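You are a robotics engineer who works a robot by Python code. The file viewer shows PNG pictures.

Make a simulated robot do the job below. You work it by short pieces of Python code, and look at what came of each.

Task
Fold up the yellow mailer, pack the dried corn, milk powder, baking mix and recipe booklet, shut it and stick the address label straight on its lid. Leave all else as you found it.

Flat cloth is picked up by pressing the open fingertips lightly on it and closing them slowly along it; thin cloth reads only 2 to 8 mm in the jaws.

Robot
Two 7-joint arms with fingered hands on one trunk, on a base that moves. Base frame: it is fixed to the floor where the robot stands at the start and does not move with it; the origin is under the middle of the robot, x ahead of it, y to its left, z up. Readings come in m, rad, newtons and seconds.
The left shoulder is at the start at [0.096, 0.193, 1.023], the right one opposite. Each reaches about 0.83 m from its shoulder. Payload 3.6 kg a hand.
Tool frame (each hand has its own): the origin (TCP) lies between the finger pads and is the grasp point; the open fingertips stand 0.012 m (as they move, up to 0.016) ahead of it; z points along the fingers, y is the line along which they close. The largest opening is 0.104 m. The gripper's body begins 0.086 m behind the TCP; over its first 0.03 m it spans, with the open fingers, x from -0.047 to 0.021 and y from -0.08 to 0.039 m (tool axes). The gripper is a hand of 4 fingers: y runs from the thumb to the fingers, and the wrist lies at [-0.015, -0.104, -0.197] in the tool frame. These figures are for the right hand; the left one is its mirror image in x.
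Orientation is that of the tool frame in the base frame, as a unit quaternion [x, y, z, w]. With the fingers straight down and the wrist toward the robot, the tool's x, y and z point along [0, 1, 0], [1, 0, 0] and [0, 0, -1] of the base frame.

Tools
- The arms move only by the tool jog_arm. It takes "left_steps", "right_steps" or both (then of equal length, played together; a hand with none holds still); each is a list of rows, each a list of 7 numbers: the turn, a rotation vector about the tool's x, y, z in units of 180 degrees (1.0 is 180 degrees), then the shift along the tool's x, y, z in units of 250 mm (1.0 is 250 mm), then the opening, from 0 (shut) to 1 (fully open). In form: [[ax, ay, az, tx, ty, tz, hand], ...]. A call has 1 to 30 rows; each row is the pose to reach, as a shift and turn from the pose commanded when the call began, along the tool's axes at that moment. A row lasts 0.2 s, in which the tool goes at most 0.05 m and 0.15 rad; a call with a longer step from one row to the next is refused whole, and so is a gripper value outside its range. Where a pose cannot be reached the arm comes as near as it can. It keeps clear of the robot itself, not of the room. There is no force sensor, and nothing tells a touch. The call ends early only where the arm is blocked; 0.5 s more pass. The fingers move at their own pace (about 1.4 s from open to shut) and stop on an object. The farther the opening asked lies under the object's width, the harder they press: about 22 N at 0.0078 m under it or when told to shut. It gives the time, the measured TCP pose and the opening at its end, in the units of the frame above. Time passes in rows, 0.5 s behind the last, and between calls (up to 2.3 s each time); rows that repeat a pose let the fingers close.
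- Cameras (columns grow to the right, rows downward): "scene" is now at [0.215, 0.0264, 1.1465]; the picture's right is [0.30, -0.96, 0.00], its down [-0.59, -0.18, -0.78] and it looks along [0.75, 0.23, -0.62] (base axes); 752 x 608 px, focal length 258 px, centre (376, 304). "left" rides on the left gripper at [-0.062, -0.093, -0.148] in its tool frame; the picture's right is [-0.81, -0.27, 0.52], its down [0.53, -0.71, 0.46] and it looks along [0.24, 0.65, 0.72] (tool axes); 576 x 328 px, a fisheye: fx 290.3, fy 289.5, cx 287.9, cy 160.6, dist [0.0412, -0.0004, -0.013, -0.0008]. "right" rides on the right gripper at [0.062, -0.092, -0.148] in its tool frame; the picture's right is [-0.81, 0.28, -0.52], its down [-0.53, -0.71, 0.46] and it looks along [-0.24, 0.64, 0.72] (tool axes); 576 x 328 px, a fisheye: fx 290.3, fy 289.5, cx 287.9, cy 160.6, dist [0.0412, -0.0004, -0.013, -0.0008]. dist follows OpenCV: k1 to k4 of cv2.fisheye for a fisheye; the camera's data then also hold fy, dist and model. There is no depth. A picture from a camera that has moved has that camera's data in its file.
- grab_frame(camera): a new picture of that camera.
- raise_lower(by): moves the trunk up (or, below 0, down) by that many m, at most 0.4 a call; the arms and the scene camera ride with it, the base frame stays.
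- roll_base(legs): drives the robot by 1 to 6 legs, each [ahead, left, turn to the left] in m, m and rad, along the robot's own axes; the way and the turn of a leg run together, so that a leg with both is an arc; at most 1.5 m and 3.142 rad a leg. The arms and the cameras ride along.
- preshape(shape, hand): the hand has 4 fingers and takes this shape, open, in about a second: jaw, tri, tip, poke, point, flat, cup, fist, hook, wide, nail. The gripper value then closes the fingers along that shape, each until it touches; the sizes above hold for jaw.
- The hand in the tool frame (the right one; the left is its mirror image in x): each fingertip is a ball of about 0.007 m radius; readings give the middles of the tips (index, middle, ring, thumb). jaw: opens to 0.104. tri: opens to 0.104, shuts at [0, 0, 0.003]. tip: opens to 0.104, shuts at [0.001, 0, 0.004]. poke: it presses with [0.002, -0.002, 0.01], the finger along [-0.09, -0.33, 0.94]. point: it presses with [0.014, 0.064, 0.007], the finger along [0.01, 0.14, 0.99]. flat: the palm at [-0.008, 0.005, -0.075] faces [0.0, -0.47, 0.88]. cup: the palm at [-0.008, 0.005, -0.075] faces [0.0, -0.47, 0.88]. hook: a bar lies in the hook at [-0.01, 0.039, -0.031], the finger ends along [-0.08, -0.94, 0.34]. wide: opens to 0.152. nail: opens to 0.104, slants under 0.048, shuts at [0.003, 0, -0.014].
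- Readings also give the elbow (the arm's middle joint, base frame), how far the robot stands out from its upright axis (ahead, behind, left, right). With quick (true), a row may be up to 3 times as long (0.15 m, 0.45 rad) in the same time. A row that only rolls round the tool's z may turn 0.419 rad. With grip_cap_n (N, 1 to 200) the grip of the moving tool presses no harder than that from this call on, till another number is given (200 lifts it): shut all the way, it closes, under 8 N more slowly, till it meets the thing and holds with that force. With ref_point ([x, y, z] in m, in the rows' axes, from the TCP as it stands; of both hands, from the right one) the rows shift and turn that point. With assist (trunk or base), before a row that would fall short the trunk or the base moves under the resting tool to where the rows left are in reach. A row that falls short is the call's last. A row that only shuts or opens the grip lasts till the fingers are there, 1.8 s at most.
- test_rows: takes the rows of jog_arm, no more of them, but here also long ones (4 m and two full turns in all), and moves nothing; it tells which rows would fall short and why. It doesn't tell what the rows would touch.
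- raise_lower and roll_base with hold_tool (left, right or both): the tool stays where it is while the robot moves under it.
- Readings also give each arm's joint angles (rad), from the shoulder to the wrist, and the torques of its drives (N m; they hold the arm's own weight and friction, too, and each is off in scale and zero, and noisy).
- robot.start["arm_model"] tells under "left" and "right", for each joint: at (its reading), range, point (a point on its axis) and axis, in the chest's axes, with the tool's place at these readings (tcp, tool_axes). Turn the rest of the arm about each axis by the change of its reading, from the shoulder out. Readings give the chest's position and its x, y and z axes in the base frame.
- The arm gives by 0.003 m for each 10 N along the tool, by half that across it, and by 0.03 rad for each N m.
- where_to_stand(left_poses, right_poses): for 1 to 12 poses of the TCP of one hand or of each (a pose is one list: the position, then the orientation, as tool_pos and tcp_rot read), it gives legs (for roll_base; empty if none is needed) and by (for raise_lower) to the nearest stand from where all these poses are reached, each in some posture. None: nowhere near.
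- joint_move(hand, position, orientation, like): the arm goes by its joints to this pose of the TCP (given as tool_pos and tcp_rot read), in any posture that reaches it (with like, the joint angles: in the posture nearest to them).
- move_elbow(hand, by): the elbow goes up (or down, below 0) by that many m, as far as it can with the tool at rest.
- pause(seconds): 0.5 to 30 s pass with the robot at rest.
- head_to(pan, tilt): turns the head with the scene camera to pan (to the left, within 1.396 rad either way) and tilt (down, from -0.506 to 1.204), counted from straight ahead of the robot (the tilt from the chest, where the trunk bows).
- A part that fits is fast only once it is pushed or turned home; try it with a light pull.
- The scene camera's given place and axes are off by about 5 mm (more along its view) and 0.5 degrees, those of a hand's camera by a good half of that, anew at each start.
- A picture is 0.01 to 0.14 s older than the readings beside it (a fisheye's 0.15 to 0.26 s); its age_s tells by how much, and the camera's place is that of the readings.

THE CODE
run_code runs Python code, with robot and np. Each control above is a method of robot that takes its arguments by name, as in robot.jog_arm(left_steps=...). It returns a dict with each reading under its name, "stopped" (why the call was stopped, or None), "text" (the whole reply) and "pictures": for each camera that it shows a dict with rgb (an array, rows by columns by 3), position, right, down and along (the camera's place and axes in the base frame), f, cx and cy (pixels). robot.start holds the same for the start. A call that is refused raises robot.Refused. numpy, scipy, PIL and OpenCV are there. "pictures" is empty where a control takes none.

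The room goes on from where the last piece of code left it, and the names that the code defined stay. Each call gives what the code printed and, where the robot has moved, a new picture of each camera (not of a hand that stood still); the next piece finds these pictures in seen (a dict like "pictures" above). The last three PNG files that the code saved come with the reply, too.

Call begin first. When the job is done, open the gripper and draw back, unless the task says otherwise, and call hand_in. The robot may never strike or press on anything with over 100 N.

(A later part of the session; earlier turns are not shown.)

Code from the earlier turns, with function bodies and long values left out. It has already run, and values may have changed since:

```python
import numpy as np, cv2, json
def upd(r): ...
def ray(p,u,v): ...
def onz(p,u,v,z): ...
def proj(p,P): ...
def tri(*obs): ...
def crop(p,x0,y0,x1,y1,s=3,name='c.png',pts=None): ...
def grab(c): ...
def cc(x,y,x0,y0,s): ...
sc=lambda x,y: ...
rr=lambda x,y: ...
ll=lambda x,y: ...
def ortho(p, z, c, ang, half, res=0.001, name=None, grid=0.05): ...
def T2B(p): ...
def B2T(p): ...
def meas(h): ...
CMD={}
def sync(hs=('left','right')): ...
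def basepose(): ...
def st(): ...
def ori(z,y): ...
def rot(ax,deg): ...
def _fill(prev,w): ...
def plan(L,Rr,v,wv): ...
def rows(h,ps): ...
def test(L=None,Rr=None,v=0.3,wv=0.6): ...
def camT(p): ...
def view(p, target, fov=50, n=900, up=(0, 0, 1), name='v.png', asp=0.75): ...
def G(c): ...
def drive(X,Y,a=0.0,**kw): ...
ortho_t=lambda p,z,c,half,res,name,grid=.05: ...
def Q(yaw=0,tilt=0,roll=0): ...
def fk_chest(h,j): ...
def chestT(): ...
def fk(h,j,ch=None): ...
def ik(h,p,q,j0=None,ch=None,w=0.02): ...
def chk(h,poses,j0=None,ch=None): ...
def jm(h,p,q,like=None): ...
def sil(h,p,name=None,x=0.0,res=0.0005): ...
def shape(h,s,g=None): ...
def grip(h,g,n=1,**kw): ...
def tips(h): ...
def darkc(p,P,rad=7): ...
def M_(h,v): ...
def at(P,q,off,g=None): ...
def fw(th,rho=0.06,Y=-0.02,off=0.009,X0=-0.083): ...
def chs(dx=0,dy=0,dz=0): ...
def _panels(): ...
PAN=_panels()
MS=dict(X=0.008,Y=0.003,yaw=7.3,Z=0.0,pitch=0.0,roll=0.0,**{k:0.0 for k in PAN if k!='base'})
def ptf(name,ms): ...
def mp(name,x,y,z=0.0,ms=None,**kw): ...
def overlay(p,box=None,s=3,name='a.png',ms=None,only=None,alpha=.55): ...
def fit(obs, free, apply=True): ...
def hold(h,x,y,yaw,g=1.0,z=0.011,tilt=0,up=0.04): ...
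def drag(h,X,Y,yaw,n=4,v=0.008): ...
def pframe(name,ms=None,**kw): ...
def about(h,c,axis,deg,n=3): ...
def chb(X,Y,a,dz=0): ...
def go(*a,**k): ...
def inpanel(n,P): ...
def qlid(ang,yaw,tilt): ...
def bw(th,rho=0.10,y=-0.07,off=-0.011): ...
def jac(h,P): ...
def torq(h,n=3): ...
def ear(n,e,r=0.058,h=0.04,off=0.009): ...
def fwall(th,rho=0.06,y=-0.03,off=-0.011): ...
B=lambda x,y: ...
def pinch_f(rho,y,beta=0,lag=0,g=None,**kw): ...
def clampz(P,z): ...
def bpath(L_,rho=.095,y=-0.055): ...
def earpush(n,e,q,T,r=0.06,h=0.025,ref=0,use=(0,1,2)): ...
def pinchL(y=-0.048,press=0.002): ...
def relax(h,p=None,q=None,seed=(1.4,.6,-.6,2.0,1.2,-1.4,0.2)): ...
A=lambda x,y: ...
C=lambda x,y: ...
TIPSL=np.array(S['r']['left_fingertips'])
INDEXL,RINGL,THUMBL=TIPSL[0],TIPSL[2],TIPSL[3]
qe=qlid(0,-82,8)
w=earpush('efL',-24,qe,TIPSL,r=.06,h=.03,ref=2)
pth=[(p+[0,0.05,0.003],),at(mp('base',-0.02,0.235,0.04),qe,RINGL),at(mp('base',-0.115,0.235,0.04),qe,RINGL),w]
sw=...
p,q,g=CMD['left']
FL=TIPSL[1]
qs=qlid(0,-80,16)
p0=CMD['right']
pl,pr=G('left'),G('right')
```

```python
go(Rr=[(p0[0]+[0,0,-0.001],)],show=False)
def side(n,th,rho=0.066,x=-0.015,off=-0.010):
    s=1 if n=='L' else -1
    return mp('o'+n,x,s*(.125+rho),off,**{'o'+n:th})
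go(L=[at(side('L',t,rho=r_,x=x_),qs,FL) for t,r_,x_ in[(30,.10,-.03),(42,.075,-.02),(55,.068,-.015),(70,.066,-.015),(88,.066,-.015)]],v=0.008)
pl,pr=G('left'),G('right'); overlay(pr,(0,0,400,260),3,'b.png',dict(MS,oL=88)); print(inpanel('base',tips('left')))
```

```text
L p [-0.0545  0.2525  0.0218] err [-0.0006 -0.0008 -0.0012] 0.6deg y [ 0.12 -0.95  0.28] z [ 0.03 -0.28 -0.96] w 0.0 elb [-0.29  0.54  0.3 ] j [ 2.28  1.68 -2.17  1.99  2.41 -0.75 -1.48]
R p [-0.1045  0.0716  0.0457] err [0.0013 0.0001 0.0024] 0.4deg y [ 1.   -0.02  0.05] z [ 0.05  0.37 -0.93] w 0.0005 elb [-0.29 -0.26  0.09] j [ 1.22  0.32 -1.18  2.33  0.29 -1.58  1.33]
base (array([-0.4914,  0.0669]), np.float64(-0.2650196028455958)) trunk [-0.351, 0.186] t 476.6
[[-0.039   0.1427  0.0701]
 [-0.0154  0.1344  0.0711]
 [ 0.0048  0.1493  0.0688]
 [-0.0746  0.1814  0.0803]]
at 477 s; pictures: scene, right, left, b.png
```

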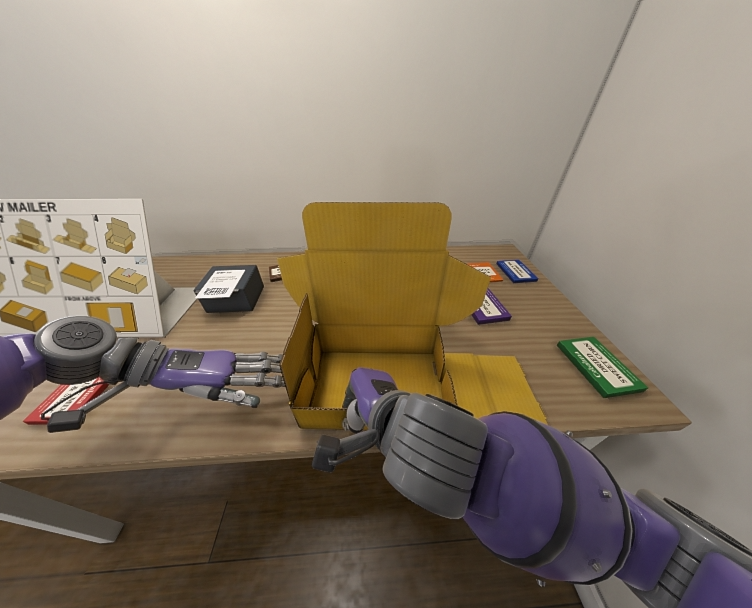

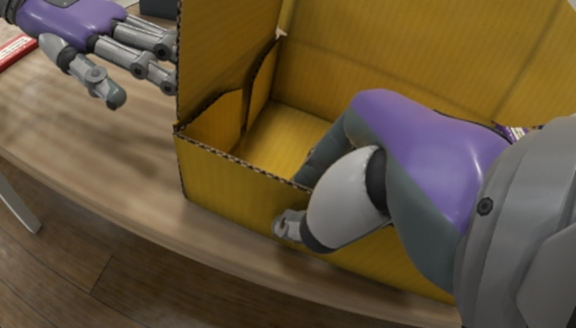

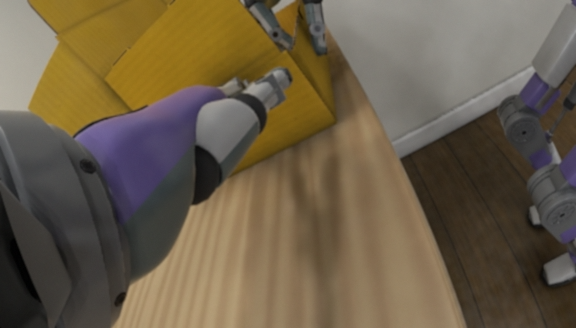

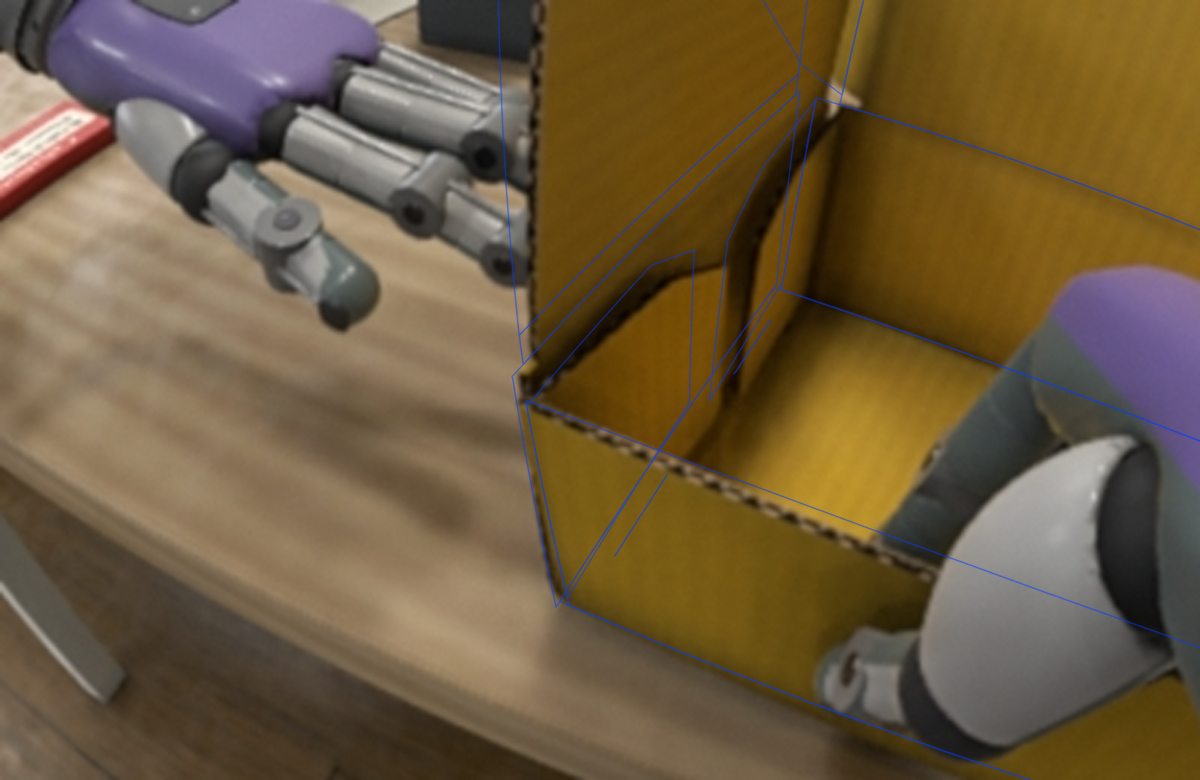

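```python
robot.pause(seconds=4)
p,q,g=CMD['left']; go(L=[(p+[0,0.07,0],),(p+[0,0.12,0.09],)],v=0.015,show=False)
go(Rr=[(CMD['right'][0]+[0,0,0.004],)],show=False); grip('right',0.4)
keep=dict(CMD); drive(-0.53,0.05,-0.265,hold_tool='both')
for h in CMD: CMD[h]=(meas(h)[0],keep[h][1],keep[h][2])
shape('left','jaw',1.0)
MS.update(oL=65,yaw=-3.3,Y=0.02)
pth=[pinch_f(0.05,-0.032,-15,lag=-2,g=0.4)]; chk('right',pth); go(Rr=pth,v=0.012)
ps,pl,pr=G('scene'),G('left'),G('right'); overlay(ps,(150,180,600,500),3,'a.png'); overlay(pr,(0,0,400,328),2,'b.png');
```

```text
L p [-0.0521  0.3746  0.1135] err [0. 0. 0.] 0.0deg y [ 0.12 -0.95  0.28] z [ 0.03 -0.28 -0.96] w 0.0 elb [-0.35  0.52  0.3 ] j [ 2.31  1.74 -1.86  1.56  2.47 -1.34 -1.53]
R p [-0.1058  0.0716  0.0457] err [0. 0. 0.] 0.0deg y [ 1.   -0.01  0.04] z [ 0.05  0.37 -0.93] w 0.0414 elb [-0.31 -0.26  0.1 ] j [ 1.28  0.24 -1.17  2.17  0.33 -1.53  1.3 ]
base (array([-0.5295,  0.0499]), np.float64(-0.2640196028455958)) trunk [-0.351, 0.185] t 487.3
r [-0.108 -0.007  0.052] e 0.0000 0.0 j [ 1.31  0.41 -1.1   2.27  0.41 -1.61  1.25] marg 0.24 elb [-0.32 -0.31  0.11] wr [-0.22 -0.07  0.23]
L p [-0.0523  0.3748  0.1134] err [-0.0001  0.0001 -0.0001] 0.5deg y [ 0.12 -0.95  0.28] z [ 0.03 -0.28 -0.96] w 0.0982 elb [-0.34  0.52  0.3 ] j [ 2.31  1.74 -1.87  1.56  2.48 -1.34 -1.53]
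R p [-0.1072 -0.0078  0.0535] err [ 0.0004 -0.0007  0.0012] 0.2deg y [ 1.   -0.06  0.04] z [ 0.06  0.25 -0.97] w 0.0414 elb [-0.32 -0.31  0.11] j [ 1.32  0.41 -1.1   2.27  0.41 -1.61  1.25]
base (array([-0.5297,  0.0499]), np.float64(-0.2640196028455958)) trunk [-0.351, 0.185] t 490.5
at 490 s; pictures: scene, right, left, a.png, b.png
```

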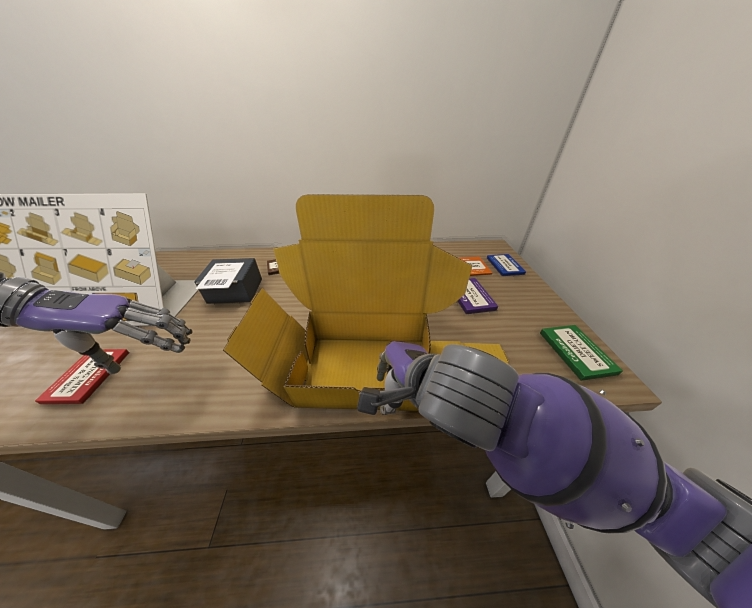

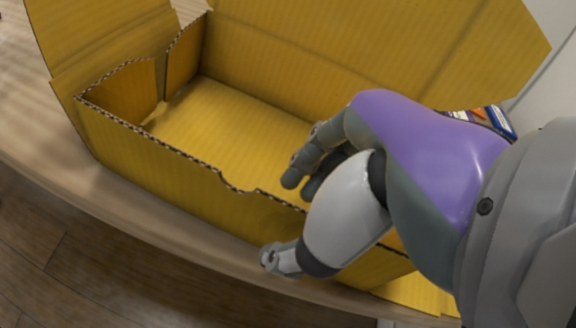

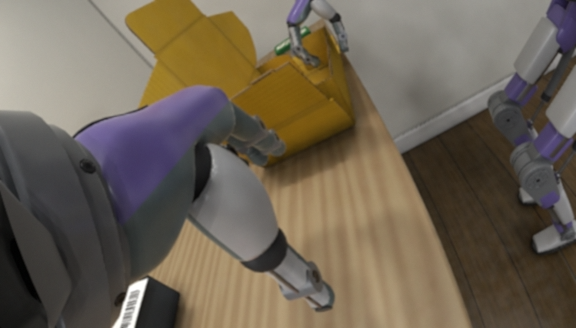

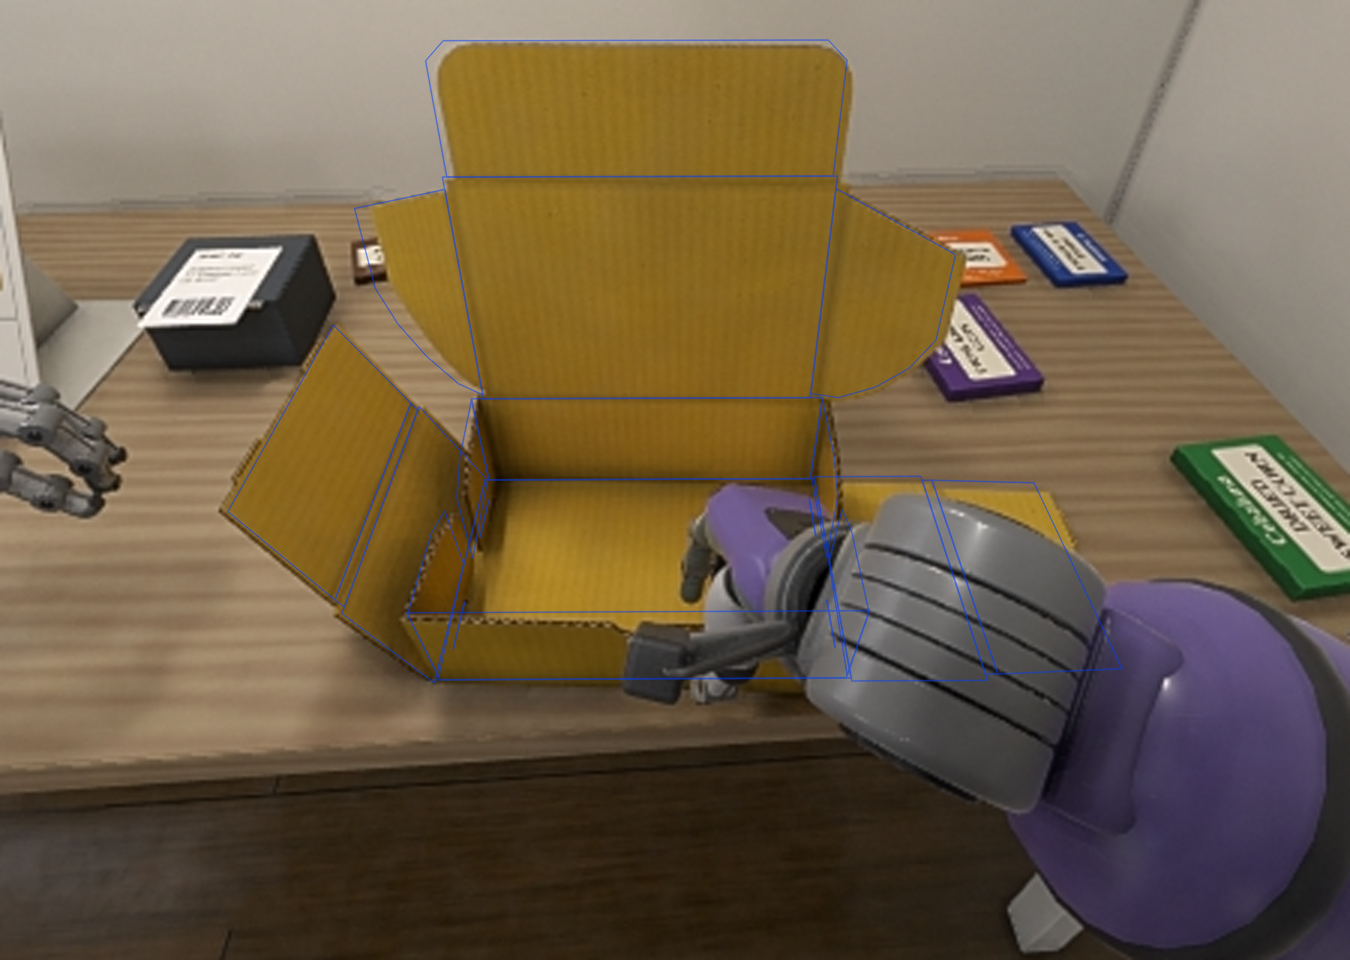

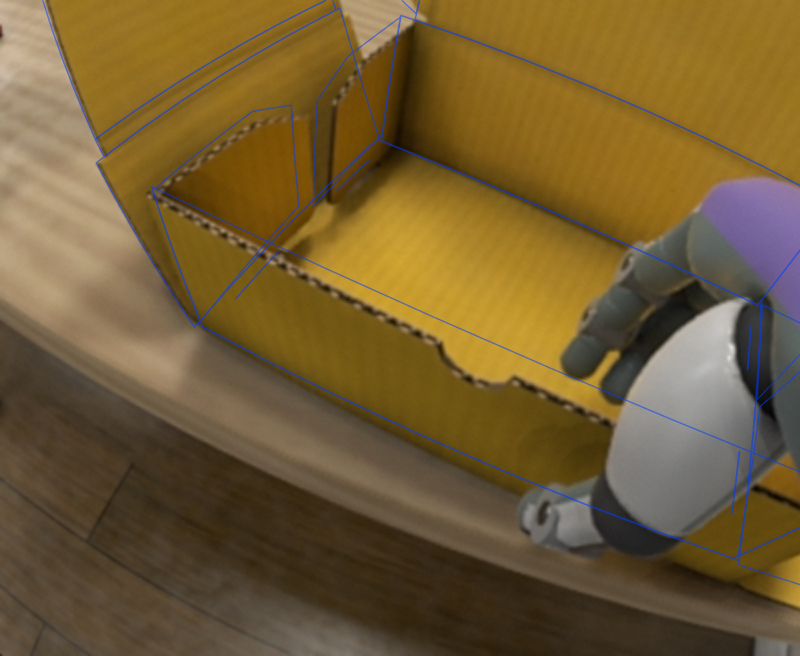

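```python
st()
print(MS)
```

```text
L p [-0.0523  0.3748  0.1134] err [-0.0001  0.0001 -0.0001] 0.5deg y [ 0.12 -0.95  0.28] z [ 0.03 -0.28 -0.96] w 0.0982 elb [-0.34  0.52  0.3 ] j [ 2.31  1.74 -1.87  1.56  2.48 -1.34 -1.53]
R p [-0.1072 -0.0078  0.0535] err [ 0.0004 -0.0007  0.0012] 0.2deg y [ 1.   -0.06  0.04] z [ 0.06  0.25 -0.97] w 0.0414 elb [-0.32 -0.31  0.11] j [ 1.32  0.41 -1.1   2.27  0.41 -1.61  1.25]
base (array([-0.5297,  0.0499]), np.float64(-0.2640196028455958)) trunk [-0.351, 0.185] t 490.5
{'X': -0.021, 'Y': 0.02, 'yaw': -3.3, 'Z': 0, 'pitch': 0, 'roll': 0, 'f': 85.61389350785146, 'b': 88.17452714737315, 'lid': -2.8638293760453624, 't': 0.0, 'efL': 90, 'ebL': 93, 'oL': 65, 'sL': 0.0, 'iL': 0.0, 'dL': -22.939742322827463, 'efR': 90, 'ebR': 90, 'oR': 0.0, 'sR': 0.0, 'iR': 0.0, 'dR': 30.22352767824954}
at 490 s; pictures: none, as the robot has not moved
```

```python
ps=G('scene'); pl=G('left'); pr=G('right')
overlay(ps,(130,130,630,530),2,'a.png')
overlay(pl,None,2,'b.png'); overlay(pr,None,2,'c.png')
print(PAN)
```

```text
{'base': (None, None, None, [(-0.08, -0.125), (0.08, -0.125), (0.08, 0.125), (-0.08, 0.125)]), 'f': ('base', (-0.08, 0), (0, 1), [(-0.08, -0.122), (-0.08, 0.122), (-0.1612, 0.122), (-0.1612, -0.122)]), 'b': ('base', (0.08, 0), (0, -1), [(0.08, -0.122), (0.08, 0.122), (0.1605, 0.122), (0.1605, -0.122)]), 'lid': ('b', (0.1605, 0), (0, -1), [(0.1605, -0.1135), (0.1605, 0.1135), (0.3205, 0.1135), (0.3205, -0.1135)]), 't': ('lid', (0.3205, 0), (0, -1), [(0.3205, -0.111), (0.3205, 0.111), (0.384, 0.111), (0.394, 0.1), (0.394, -0.1), (0.384, -0.111)]), 'efL': ('f', (0, 0.122), (1, 0), [(-0.084, 0.122), (-0.084, 0.199), (-0.144, 0.199), (-0.156, 0.175), (-0.1595, 0.122)]), 'ebL': ('b', (0, 0.122), (1, 0), [(0.084, 0.122), (0.084, 0.199), (0.144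, 0.199), (0.156, 0.175), (0.1595, 0.122)]), 'oL': ('base', (0, 0.125), (1, 0), [(-0.082, 0.125), (0.082, 0.125), (0.082, 0.2065), (-0.082, 0.2065)]), 'sL': ('oL', (0, 0.2065), (1, 0), [(-0.078, 0.2065), (0.078, 0.2065), (0.078, 0.214), (-0.078, 0.214)]), 'iL': ('sL', (0, 0.214), (1, 0), [(-0.078, 0.214), (0.078, 0.214), (0.075, 0.2905), (-0.075, 0.2905)]), 'dL': ('lid', (0, 0.1135), (1, 0), [(0.164, 0.1135), (0.168, 0.133), (0.185, 0.156), (0.207, 0.175), (0.232, 0.187), (0.289, 0.187), (0.313, 0.1135)]), 'efR': ('f', (0, -0.122), (-1, 0), [(-0.084, -0.122), (-0.084, -0.199), (-0.144, -0.199), (-0.156, -0.175), (-0.1595, -0.122)]), 'ebR': ('b', (0, -0.122), (-1, 0), [(0.084, -0.122), (0.084, -0.199), (0.144, -0.199), (0.156, -0.175), (0.1595, -0.122)]), 'oR': ('base', (0, -0.125), (-1, 0), [(-0.082, -0.125), (0.082, -0.125), (0.082, -0.2065), (-0.082, -0.2065)]), 'sR': ('oR', (0, -0.2065), (-1, 0), [(-0.078, -0.2065), (0.078, -0.2065), (0.078, -0.214), (-0.078, -0.214)]), 'iR': ('sR', (0, -0.214), (-1, 0), [(-0.078, -0.214), (0.078, -0.214), (0.075, -0.2905), (-0.075, -0.2905)]), 'dR': ('lid', (0, -0.1135), (-1, 0), [(0.164, -0.1135), (0.168, -0.133), (0.185, -0.156), (0.207, -0.175), (0.232, -0.187), (0.289, -0.187), (0.313, -0.1135)])}
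at 490 s; pictures: a.png, b.png, c.png
```

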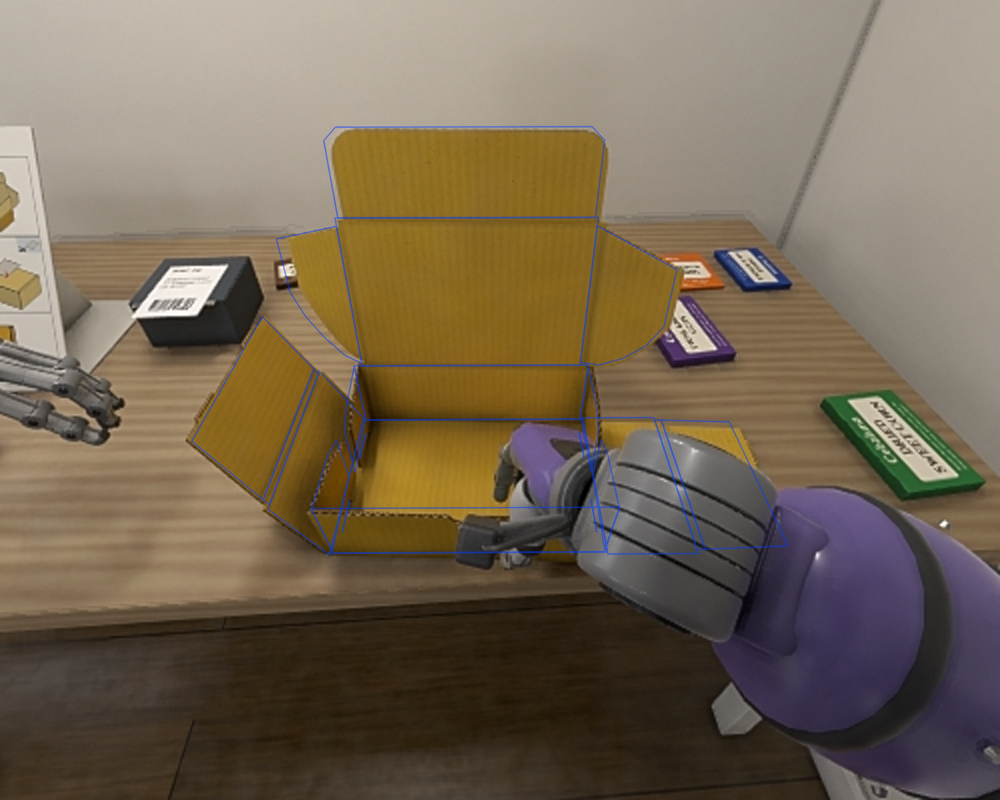

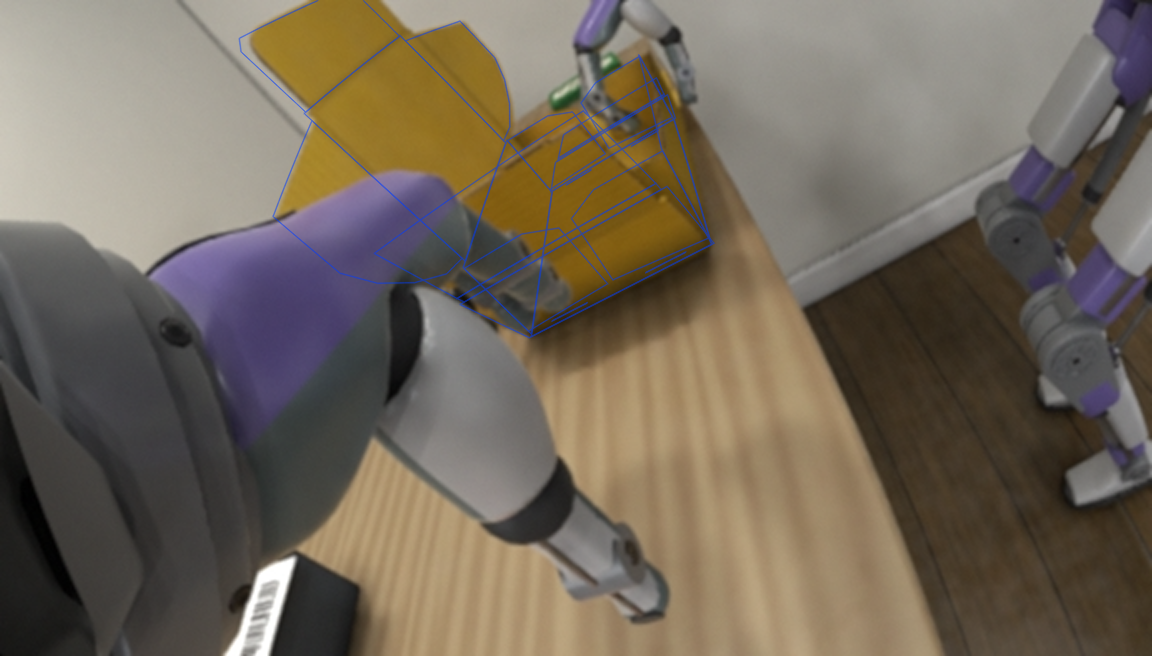

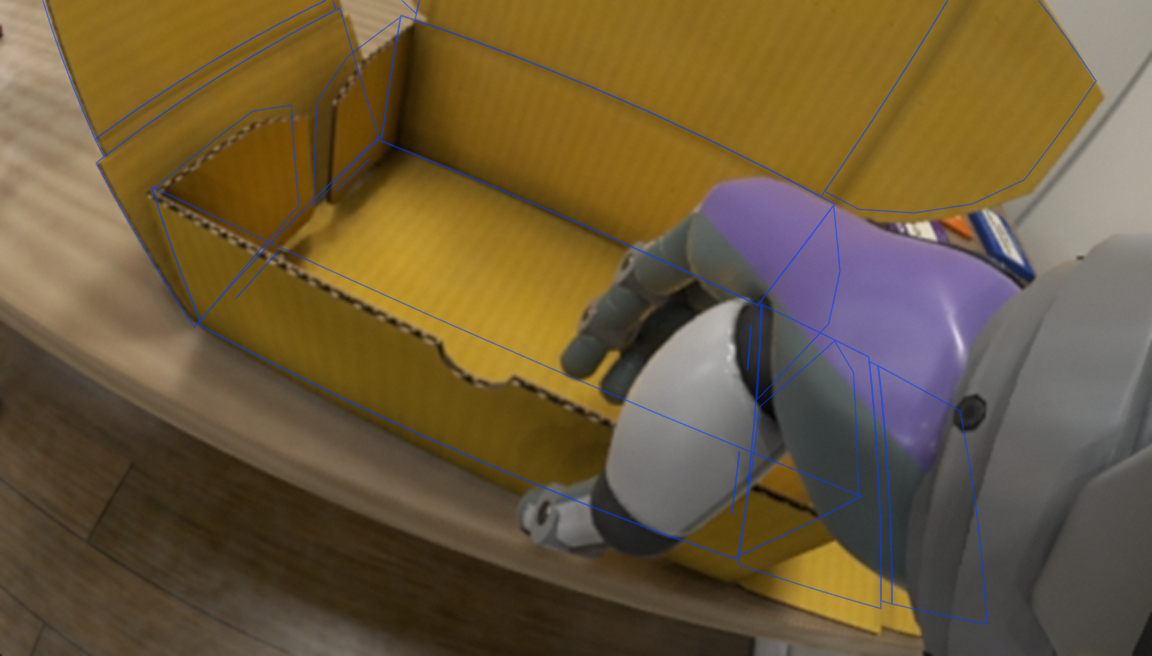

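```python
print(grip('right',0.15)); print(grip('right',0,n=3,grip_cap_n=20))
c=mp('base',-0.08,0); ax=pframe('base')[:,1]
W=about('right',c,ax,2.5,2); p,q=W[-1]; W.append((p+[0,0,-0.004],q))
go(Rr=W,v=0.004,wv=0.03); MS['f']=88
def sz(n,s,Z,x=0.0):
    k=1 if n=='L' else -1
    P=mp('base',x,k*(0.125-s)); P[2]=Z; return P
def qside(n,tilt,dy=0): return rot('z',MS['yaw'])*Q((-90+dy) if n=='L' else (90-dy),tilt)
def tipoff(n,g): return np.array([0.011*(1 if n=='L' else -1),0.007+0.052*g,0.0035])
def rollpose(n,phi,rho,tilt,g=None,ts=-0.011,x=0.0,dy=0):
    a=np.radians(phi); s=0.003+0.004*min(1,phi/90)*(1 if phi>90 else 0)*min(1,(phi-90)/45)+rho*np.sin(a)-0.009*np.cos(a); Z=0.084+rho*np.cos(a)+0.009*np.sin(a)
    if g is None: g=float(np.clip(((s-ts)/np.cos(np.radians(tilt))-0.015)/0.104,0,1))
    return at(sz(n,s,Z,x),qside(n,tilt,dy),tipoff(n,g),g)
def raisepose(n,th,tilt,g,rho=0.14,dy=0): return at(side(n,th,rho,0.0,-0.009),qside(n,tilt,dy),tipoff(n,g),g)
path=[raisepose('L',50,48,0.6,dy=10),raisepose('L',65,45,.6,dy=10),raisepose('L',90,38,.6,dy=10),rollpose('L',30,.058,32,.6,dy=8),rollpose('L',60,.056,26,.6,dy=5),rollpose('L',90,.055,20),rollpose('L',120,.053,16),rollpose('L',150,.052,10),rollpose('L',180,.052,4)]
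print([round(w[2],2) for w in path])
chk('left',path)
print(); chk('left',path,np.array([1.4,.6,-.6,2.0,1.2,-1.4,0.2]))
```

```text
0.0125
0.0
L p [-0.0523  0.3747  0.1136] err [-0.0002  0.0001  0.0001] 0.5deg y [ 0.12 -0.95  0.28] z [ 0.03 -0.28 -0.96] w 0.0982 elb [-0.34  0.52  0.3 ] j [ 2.31  1.74 -1.86  1.56  2.48 -1.34 -1.53]
R p [-0.1039 -0.007   0.0518] err [0.0015 0.0002 0.0034] 0.5deg y [ 1.   -0.05  0.  ] z [ 0.02  0.26 -0.97] w 0.0 elb [-0.32 -0.31  0.11] j [ 1.33  0.4  -1.08  2.24  0.46 -1.62  1.23]
base (array([-0.5297,  0.0499]), np.float64(-0.2640196028455958)) trunk [-0.351, 0.185] t 494.7
[0.6, 0.6, 0.6, 0.6, 0.6, 0.56, 0.53, 0.36, 0.12]
l [-0.022  0.268  0.078] e 0.0278 9.7 j [ 2.81  1.8  -2.56  1.7   2.85 -1.05 -1.81] marg 0.01 elb [-0.35  0.52  0.26] wr [-0.08  0.48  0.18]
l [-0.024  0.24   0.101] e 0.0191 6.9 j [ 2.83  1.75 -2.56  1.76  2.85 -0.99 -1.75] marg 0.01 elb [-0.33  0.52  0.27] wr [-0.06  0.45  0.2 ]
l [-0.028  0.185  0.122] e 0.0091 3.5 j [ 2.83  1.6  -2.56  1.89  2.85 -0.81 -1.66] marg 0.01 elb [-0.3   0.51  0.3 ] wr [-0.05  0.39  0.23]
l [-0.029  0.154  0.121] e 0.0001 0.0 j [ 2.38  1.46 -2.13  1.87  2.85 -0.77 -1.62] marg 0.01 elb [-0.26  0.5   0.32] wr [-0.03  0.35  0.23]
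l [-0.029  0.133  0.106] e 0.0000 0.0 j [ 2.4   1.36 -2.16  1.87  2.75 -0.73 -1.52] marg 0.11 elb [-0.24  0.48  0.33] wr [-0.02  0.31  0.24]
l [-0.026  0.123  0.084] e 0.0000 0.0 j [ 2.4   1.24 -2.19  1.81  2.68 -0.75 -1.5 ] marg 0.18 elb [-0.21  0.46  0.34] wr [-0.    0.29  0.23]
l [-0.026  0.123  0.059] e 0.0000 0.0 j [ 2.39  1.2  -2.23  1.81  2.63 -0.71 -1.47] marg 0.24 elb [-0.2   0.45  0.34] wr [-0.    0.28  0.22]
l [-0.026  0.131  0.042] e 0.0000 0.0 j [ 2.44  1.16 -2.31  1.82  2.52 -0.68 -1.37] marg 0.26 elb [-0.19  0.45  0.35] wr [-0.    0.27  0.22]
l [-0.025  0.143  0.035] e 0.0000 0.0 j [ 2.51  1.12 -2.39  1.83  2.41 -0.67 -1.27] marg 0.18 elb [-0.19  0.44  0.36] wr [-0.    0.26  0.22]

l [-0.022  0.268  0.078] e 0.0000 0.0 j [ 0.75  0.52  0.65  1.42  1.87 -1.88 -1.26] marg 0.13 elb [-0.29  0.36  0.07] wr [-0.03  0.48  0.13]
l [-0.024  0.24   0.101] e 0.0000 0.0 j [ 0.75  0.5   0.62  1.58  1.85 -1.83 -1.13] marg 0.18 elb [-0.29  0.36  0.06] wr [-0.03  0.45  0.17]
l [-0.028  0.185  0.122] e 0.0000 0.0 j [ 0.78  0.48  0.51  1.81  1.73 -1.75 -0.94] marg 0.26 elb [-0.28  0.34  0.06] wr [-0.04  0.39  0.21]
l [-0.029  0.154  0.121] e 0.0000 0.0 j [ 0.83  0.48  0.39  1.87  1.65 -1.74 -0.87] marg 0.27 elb [-0.26  0.34  0.06] wr [-0.03  0.35  0.23]
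l [-0.029  0.133  0.106] e 0.0000 0.0 j [ 0.87  0.49  0.27  1.87  1.57 -1.75 -0.86] marg 0.26 elb [-0.25  0.34  0.07] wr [-0.02  0.31  0.24]
l [-0.026  0.123  0.084] e 0.0000 0.0 j [ 0.93  0.5   0.16  1.81  1.51 -1.79 -0.91] marg 0.22 elb [-0.24  0.33  0.08] wr [-0.    0.29  0.23]
l [-0.026  0.123  0.059] e 0.0000 0.0 j [ 0.91  0.5   0.11  1.81  1.44 -1.77 -0.94] marg 0.23 elb [-0.25  0.33  0.07] wr [-0.    0.28  0.22]
l [-0.026  0.131  0.042] e 0.0000 0.0 j [ 0.91  0.53  0.06  1.82  1.37 -1.78 -0.94] marg 0.22 elb [-0.24  0.34  0.08] wr [-0.    0.27  0.22]
l [-0.025  0.143  0.035] e 0.0000 0.0 j [ 0.92  0.56  0.02  1.83  1.31 -1.81 -0.93] marg 0.20 elb [-0.24  0.34  0.08] wr [-0.    0.26  0.22]
at 495 s; pictures: scene, right
```

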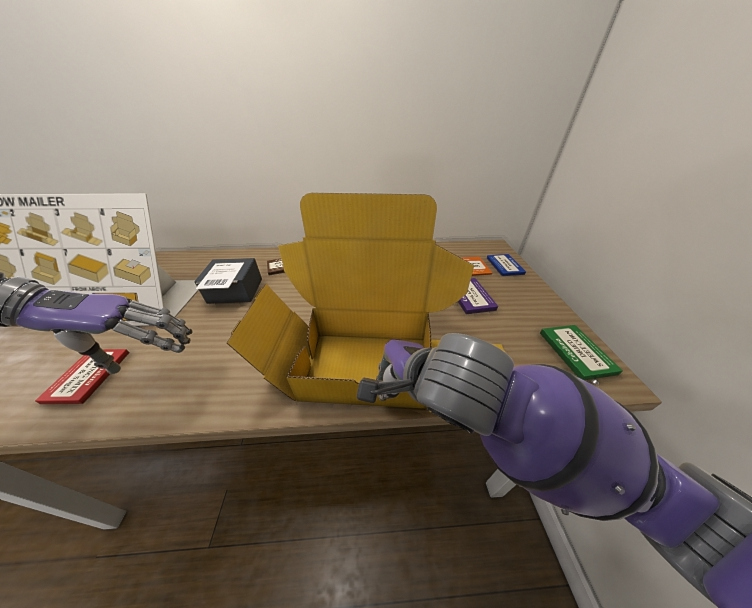

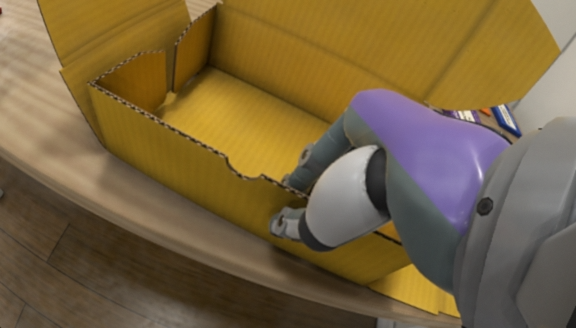

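```python
go(L=[(np.array([-0.05,0.33,0.13]),qside('L',30,10),0.6)])
r=upd(robot.move_elbow(hand='left',by=-0.18)); print(r['text'][:200]); st()
```

```text
L p [-0.0508  0.3298  0.1291] err [-0.0008 -0.0002 -0.0009] 0.5deg y [ 0.1  -0.86  0.51] z [ 0.05 -0.5  -0.86] w 0.0646 elb [-0.34  0.52  0.3 ] j [ 2.3   1.73 -1.95  1.57  2.75 -1.29 -1.66]
R p [-0.104  -0.0068  0.0518] err [0.0013 0.0003 0.0034] 0.5deg y [ 1.   -0.05  0.  ] z [ 0.02  0.26 -0.97] w 0.0 elb [-0.32 -0.31  0.11] j [ 1.33  0.4  -1.08  2.24  0.46 -1.62  1.23]
base (array([-0.5297,  0.0499]), np.float64(-0.2640196028455958)) trunk [-0.351, 0.185] t 495.8
clock: 496.9
left_tool_pos: [0.4473, 0.2084, 0.9296]
left_tcp_rot: [0.879, 0.399, 0.107, 0.239]
left_width: 0.0616
left_shape: jaw
left_fingertips: [[-0.0059, 0.038, 0.0042], [0.0113, 0.0379, 0.004], 
L p [-0.0513  0.3297  0.1286] err [-0.0013 -0.0003 -0.0014] 0.5deg y [ 0.1  -0.86  0.51] z [ 0.05 -0.5  -0.86] w 0.0616 elb [-0.34  0.52  0.27] j [ 2.84  1.8  -2.34  1.57  2.6  -1.35 -1.54]
R p [-0.104  -0.0065  0.0516] err [0.0014 0.0007 0.0032] 0.6deg y [ 1.   -0.05  0.01] z [ 0.02  0.25 -0.97] w 0.0 elb [-0.31 -0.31  0.12] j [ 1.33  0.4  -1.09  2.24  0.46 -1.62  1.24]
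base (array([-0.5297,  0.0499]), np.float64(-0.2640196028455958)) trunk [-0.351, 0.185] t 496.9
at 497 s; pictures: scene, left
```

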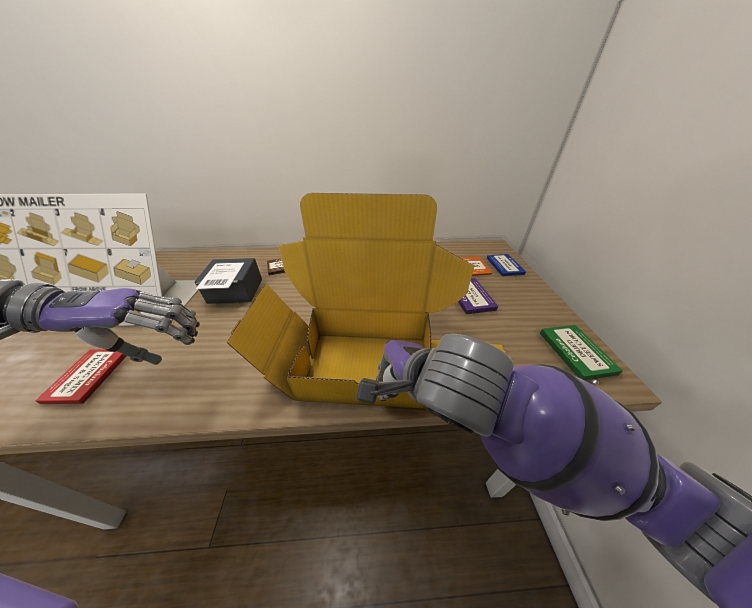

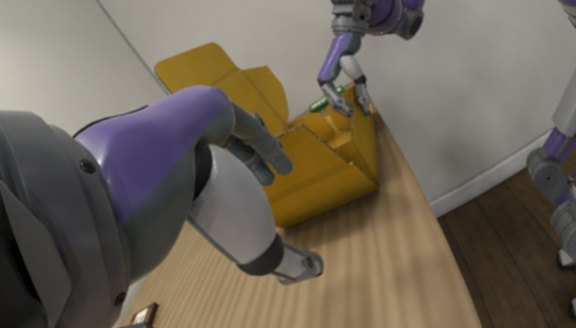

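```python
def jpath(h,j0,j1,n=8):
    for t in np.linspace(0,1,n+1):
        a,M,pts,_=fk(h,np.array(j0)*(1-t)+np.array(j1)*t,chestT())
        cam=a+M@np.array([-0.062 if h=='left' else 0.062,-0.093,-0.148])
        print('%.2f'%t,'tcp',a.round(2),'cam',cam.round(2),'elb',pts[3].round(2),'wr',pts[5].round(2))
p1=np.array([-0.09,0.36,0.20]); q1=qside('L',20,25)
ja=chk('left',[(p1,q1)]); jb=chk('left',[(p1,q1)],np.array([0.9,.5,.4,1.8,1.7,-1.7,-0.9]))
jpath('left',ja,jb)
```

```text
l [-0.09  0.36  0.2 ] e 0.0000 0.0 j [ 2.76  2.02 -1.83  1.87  2.25 -1.4  -0.97] marg 0.21 elb [-0.41  0.52  0.25] wr [-0.14  0.52  0.35]
l [-0.09  0.36  0.2 ] e 0.0000 0.0 j [ 0.63  0.83  0.96  1.87  1.83 -2.   -0.68] marg 0.01 elb [-0.31  0.45  0.13] wr [-0.14  0.52  0.35]
0.00 tcp [-0.09  0.36  0.2 ] cam [-0.2   0.47  0.31] elb [-0.41  0.52  0.25] wr [-0.14  0.52  0.35]
0.12 tcp [-0.08  0.37  0.24] cam [-0.19  0.45  0.37] elb [-0.38  0.53  0.3 ] wr [-0.13  0.49  0.42]
0.25 tcp [-0.07  0.34  0.28] cam [-0.17  0.42  0.41] elb [-0.34  0.52  0.33] wr [-0.11  0.44  0.48]
0.38 tcp [-0.06  0.31  0.3 ] cam [-0.16  0.39  0.44] elb [-0.3   0.51  0.34] wr [-0.09  0.4   0.5 ]
0.50 tcp [-0.05  0.28  0.31] cam [-0.14  0.37  0.44] elb [-0.26  0.5   0.32] wr [-0.08  0.37  0.51]
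0.62 tcp [-0.05  0.26  0.3 ] cam [-0.14  0.36  0.43] elb [-0.24  0.48  0.28] wr [-0.08  0.37  0.49]
0.75 tcp [-0.05  0.27  0.28] cam [-0.14  0.38  0.4 ] elb [-0.24  0.47  0.23] wr [-0.08  0.4   0.46]
0.88 tcp [-0.06  0.31  0.25] cam [-0.16  0.42  0.36] elb [-0.26  0.46  0.18] wr [-0.09  0.46  0.41]
1.00 tcp [-0.09  0.36  0.2 ] cam [-0.2   0.47  0.31] elb [-0.31  0.45  0.13] wr [-0.14  0.52  0.35]
at 497 s; pictures: none, as the robot has not moved
```

```python
p1=np.array([-0.08,0.35,0.17]); q1=qside('L',28,18)
go(L=[(p1,q1,0.6)])
jb=chk('left',[(p1,q1)],np.array([0.9,.5,.4,1.8,1.7,-1.7,-0.9]))
jm('left',p1,q1,jb)
CMD['left']=(CMD['left'][0],CMD['left'][1],0.6)
print(CMD['right'])
```

```text
L p [-0.0794  0.348   0.1679] err [ 0.0006 -0.002  -0.0021] 0.4deg y [ 0.22 -0.85  0.47] z [ 0.12 -0.46 -0.88] w 0.0616 elb [-0.4   0.52  0.26] j [ 2.6   1.96 -1.92  1.75  2.5  -1.33 -1.32]
R p [-0.104  -0.0066  0.0516] err [0.0013 0.0006 0.0032] 0.6deg y [ 1.   -0.05  0.01] z [ 0.02  0.25 -0.97] w 0.0 elb [-0.32 -0.3   0.11] j [ 1.34  0.4  -1.08  2.25  0.46 -1.63  1.24]
base (array([-0.5297,  0.0499]), np.float64(-0.2640196028455958)) trunk [-0.351, 0.185] t 497.9
l [-0.08  0.35  0.17] e 0.0000 0.0 j [ 0.66  0.75  0.91  1.75  1.88 -2.   -0.85] marg 0.01 elb [-0.3   0.43  0.11] wr [-0.11  0.53  0.3 ]
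L p [-0.0806  0.3501  0.1709] err [0. 0. 0.] 0.0deg y [ 0.22 -0.86  0.47] z [ 0.12 -0.45 -0.88] w 0.0616 elb [-0.38  0.5   0.19] j [ 0.01  1.05  0.97  1.75  2.24 -1.53 -1.1 ]
R p [-0.1044 -0.0071  0.0516] err [0.0009 0.     0.0032] 0.4deg y [ 1.   -0.05  0.  ] z [ 0.02  0.26 -0.97] w 0.0 elb [-0.32 -0.31  0.12] j [ 1.33  0.4  -1.09  2.24  0.46 -1.62  1.24]
base (array([-0.5297,  0.0499]), np.float64(-0.2640196028455958)) trunk [-0.351, 0.185] t 502.8
(array([-0.1054, -0.0072,  0.0484]), Rotation.from_matrix(array([[ 0.0561,  0.9983,  0.013 ],
                            [ 0.9643, -0.0576,  0.2585],
                            [ 0.2588, -0.002 , -0.9659]])), 0.0)
at 503 s; pictures: scene, left
```

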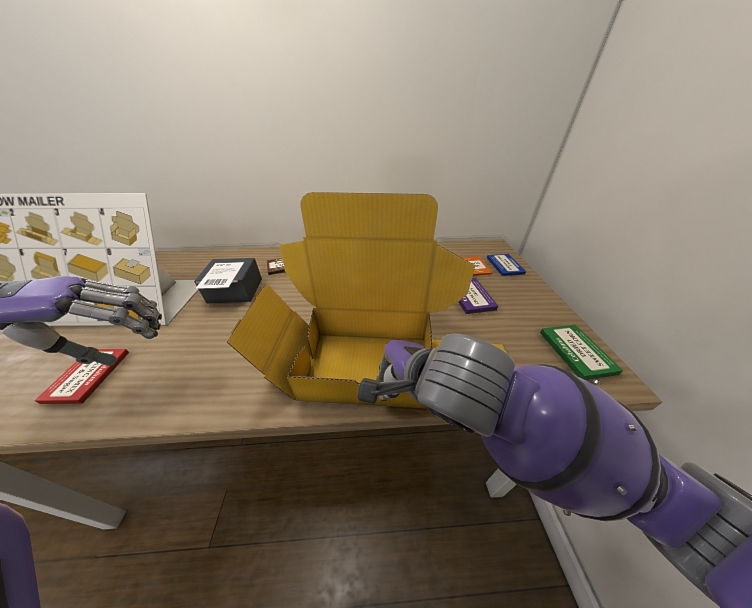

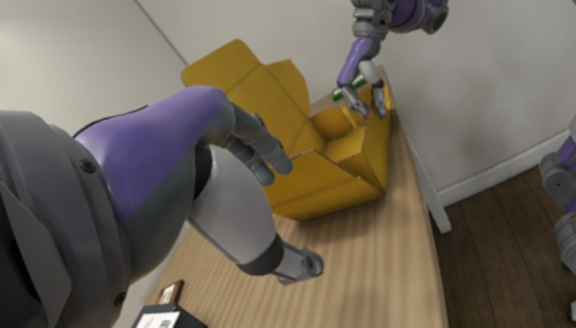

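```python
go(L=[raisepose('L',50,45,0.6,dy=10)],show=False)
go(L=[raisepose('L',65,43,.6,dy=10),raisepose('L',78,40,.6,dy=10),raisepose('L',89,37,.6,dy=10)],v=0.012)
MS['oL']=89
ps=G('scene'); pl=G('left'); pr=G('right')
overlay(ps,(200,200,500,440),3,'a.png')
overlay(pl,(200,0,576,328),3,'b.png'); overlay(pr,(0,0,350,250),3,'c.png')
```

```text
L p [-0.0278  0.1886  0.1219] err [ 0.0001  0.0013 -0.0002] 0.2deg y [ 0.09 -0.79  0.6 ] z [ 0.07 -0.6  -0.8 ] w 0.0615 elb [-0.31  0.48  0.18] j [ 0.5   1.1   0.14  1.81  2.3  -1.12 -1.23]
R p [-0.1044 -0.007   0.0514] err [0.0009 0.0002 0.003 ] 0.4deg y [ 1.   -0.05  0.  ] z [ 0.02  0.26 -0.97] w 0.0 elb [-0.32 -0.31  0.12] j [ 1.33  0.4  -1.09  2.24  0.46 -1.62  1.24]
base (array([-0.5297,  0.0499]), np.float64(-0.2640196028455958)) trunk [-0.351, 0.185] t 506.9
at 507 s; pictures: scene, left, a.png, b.png, c.png
```

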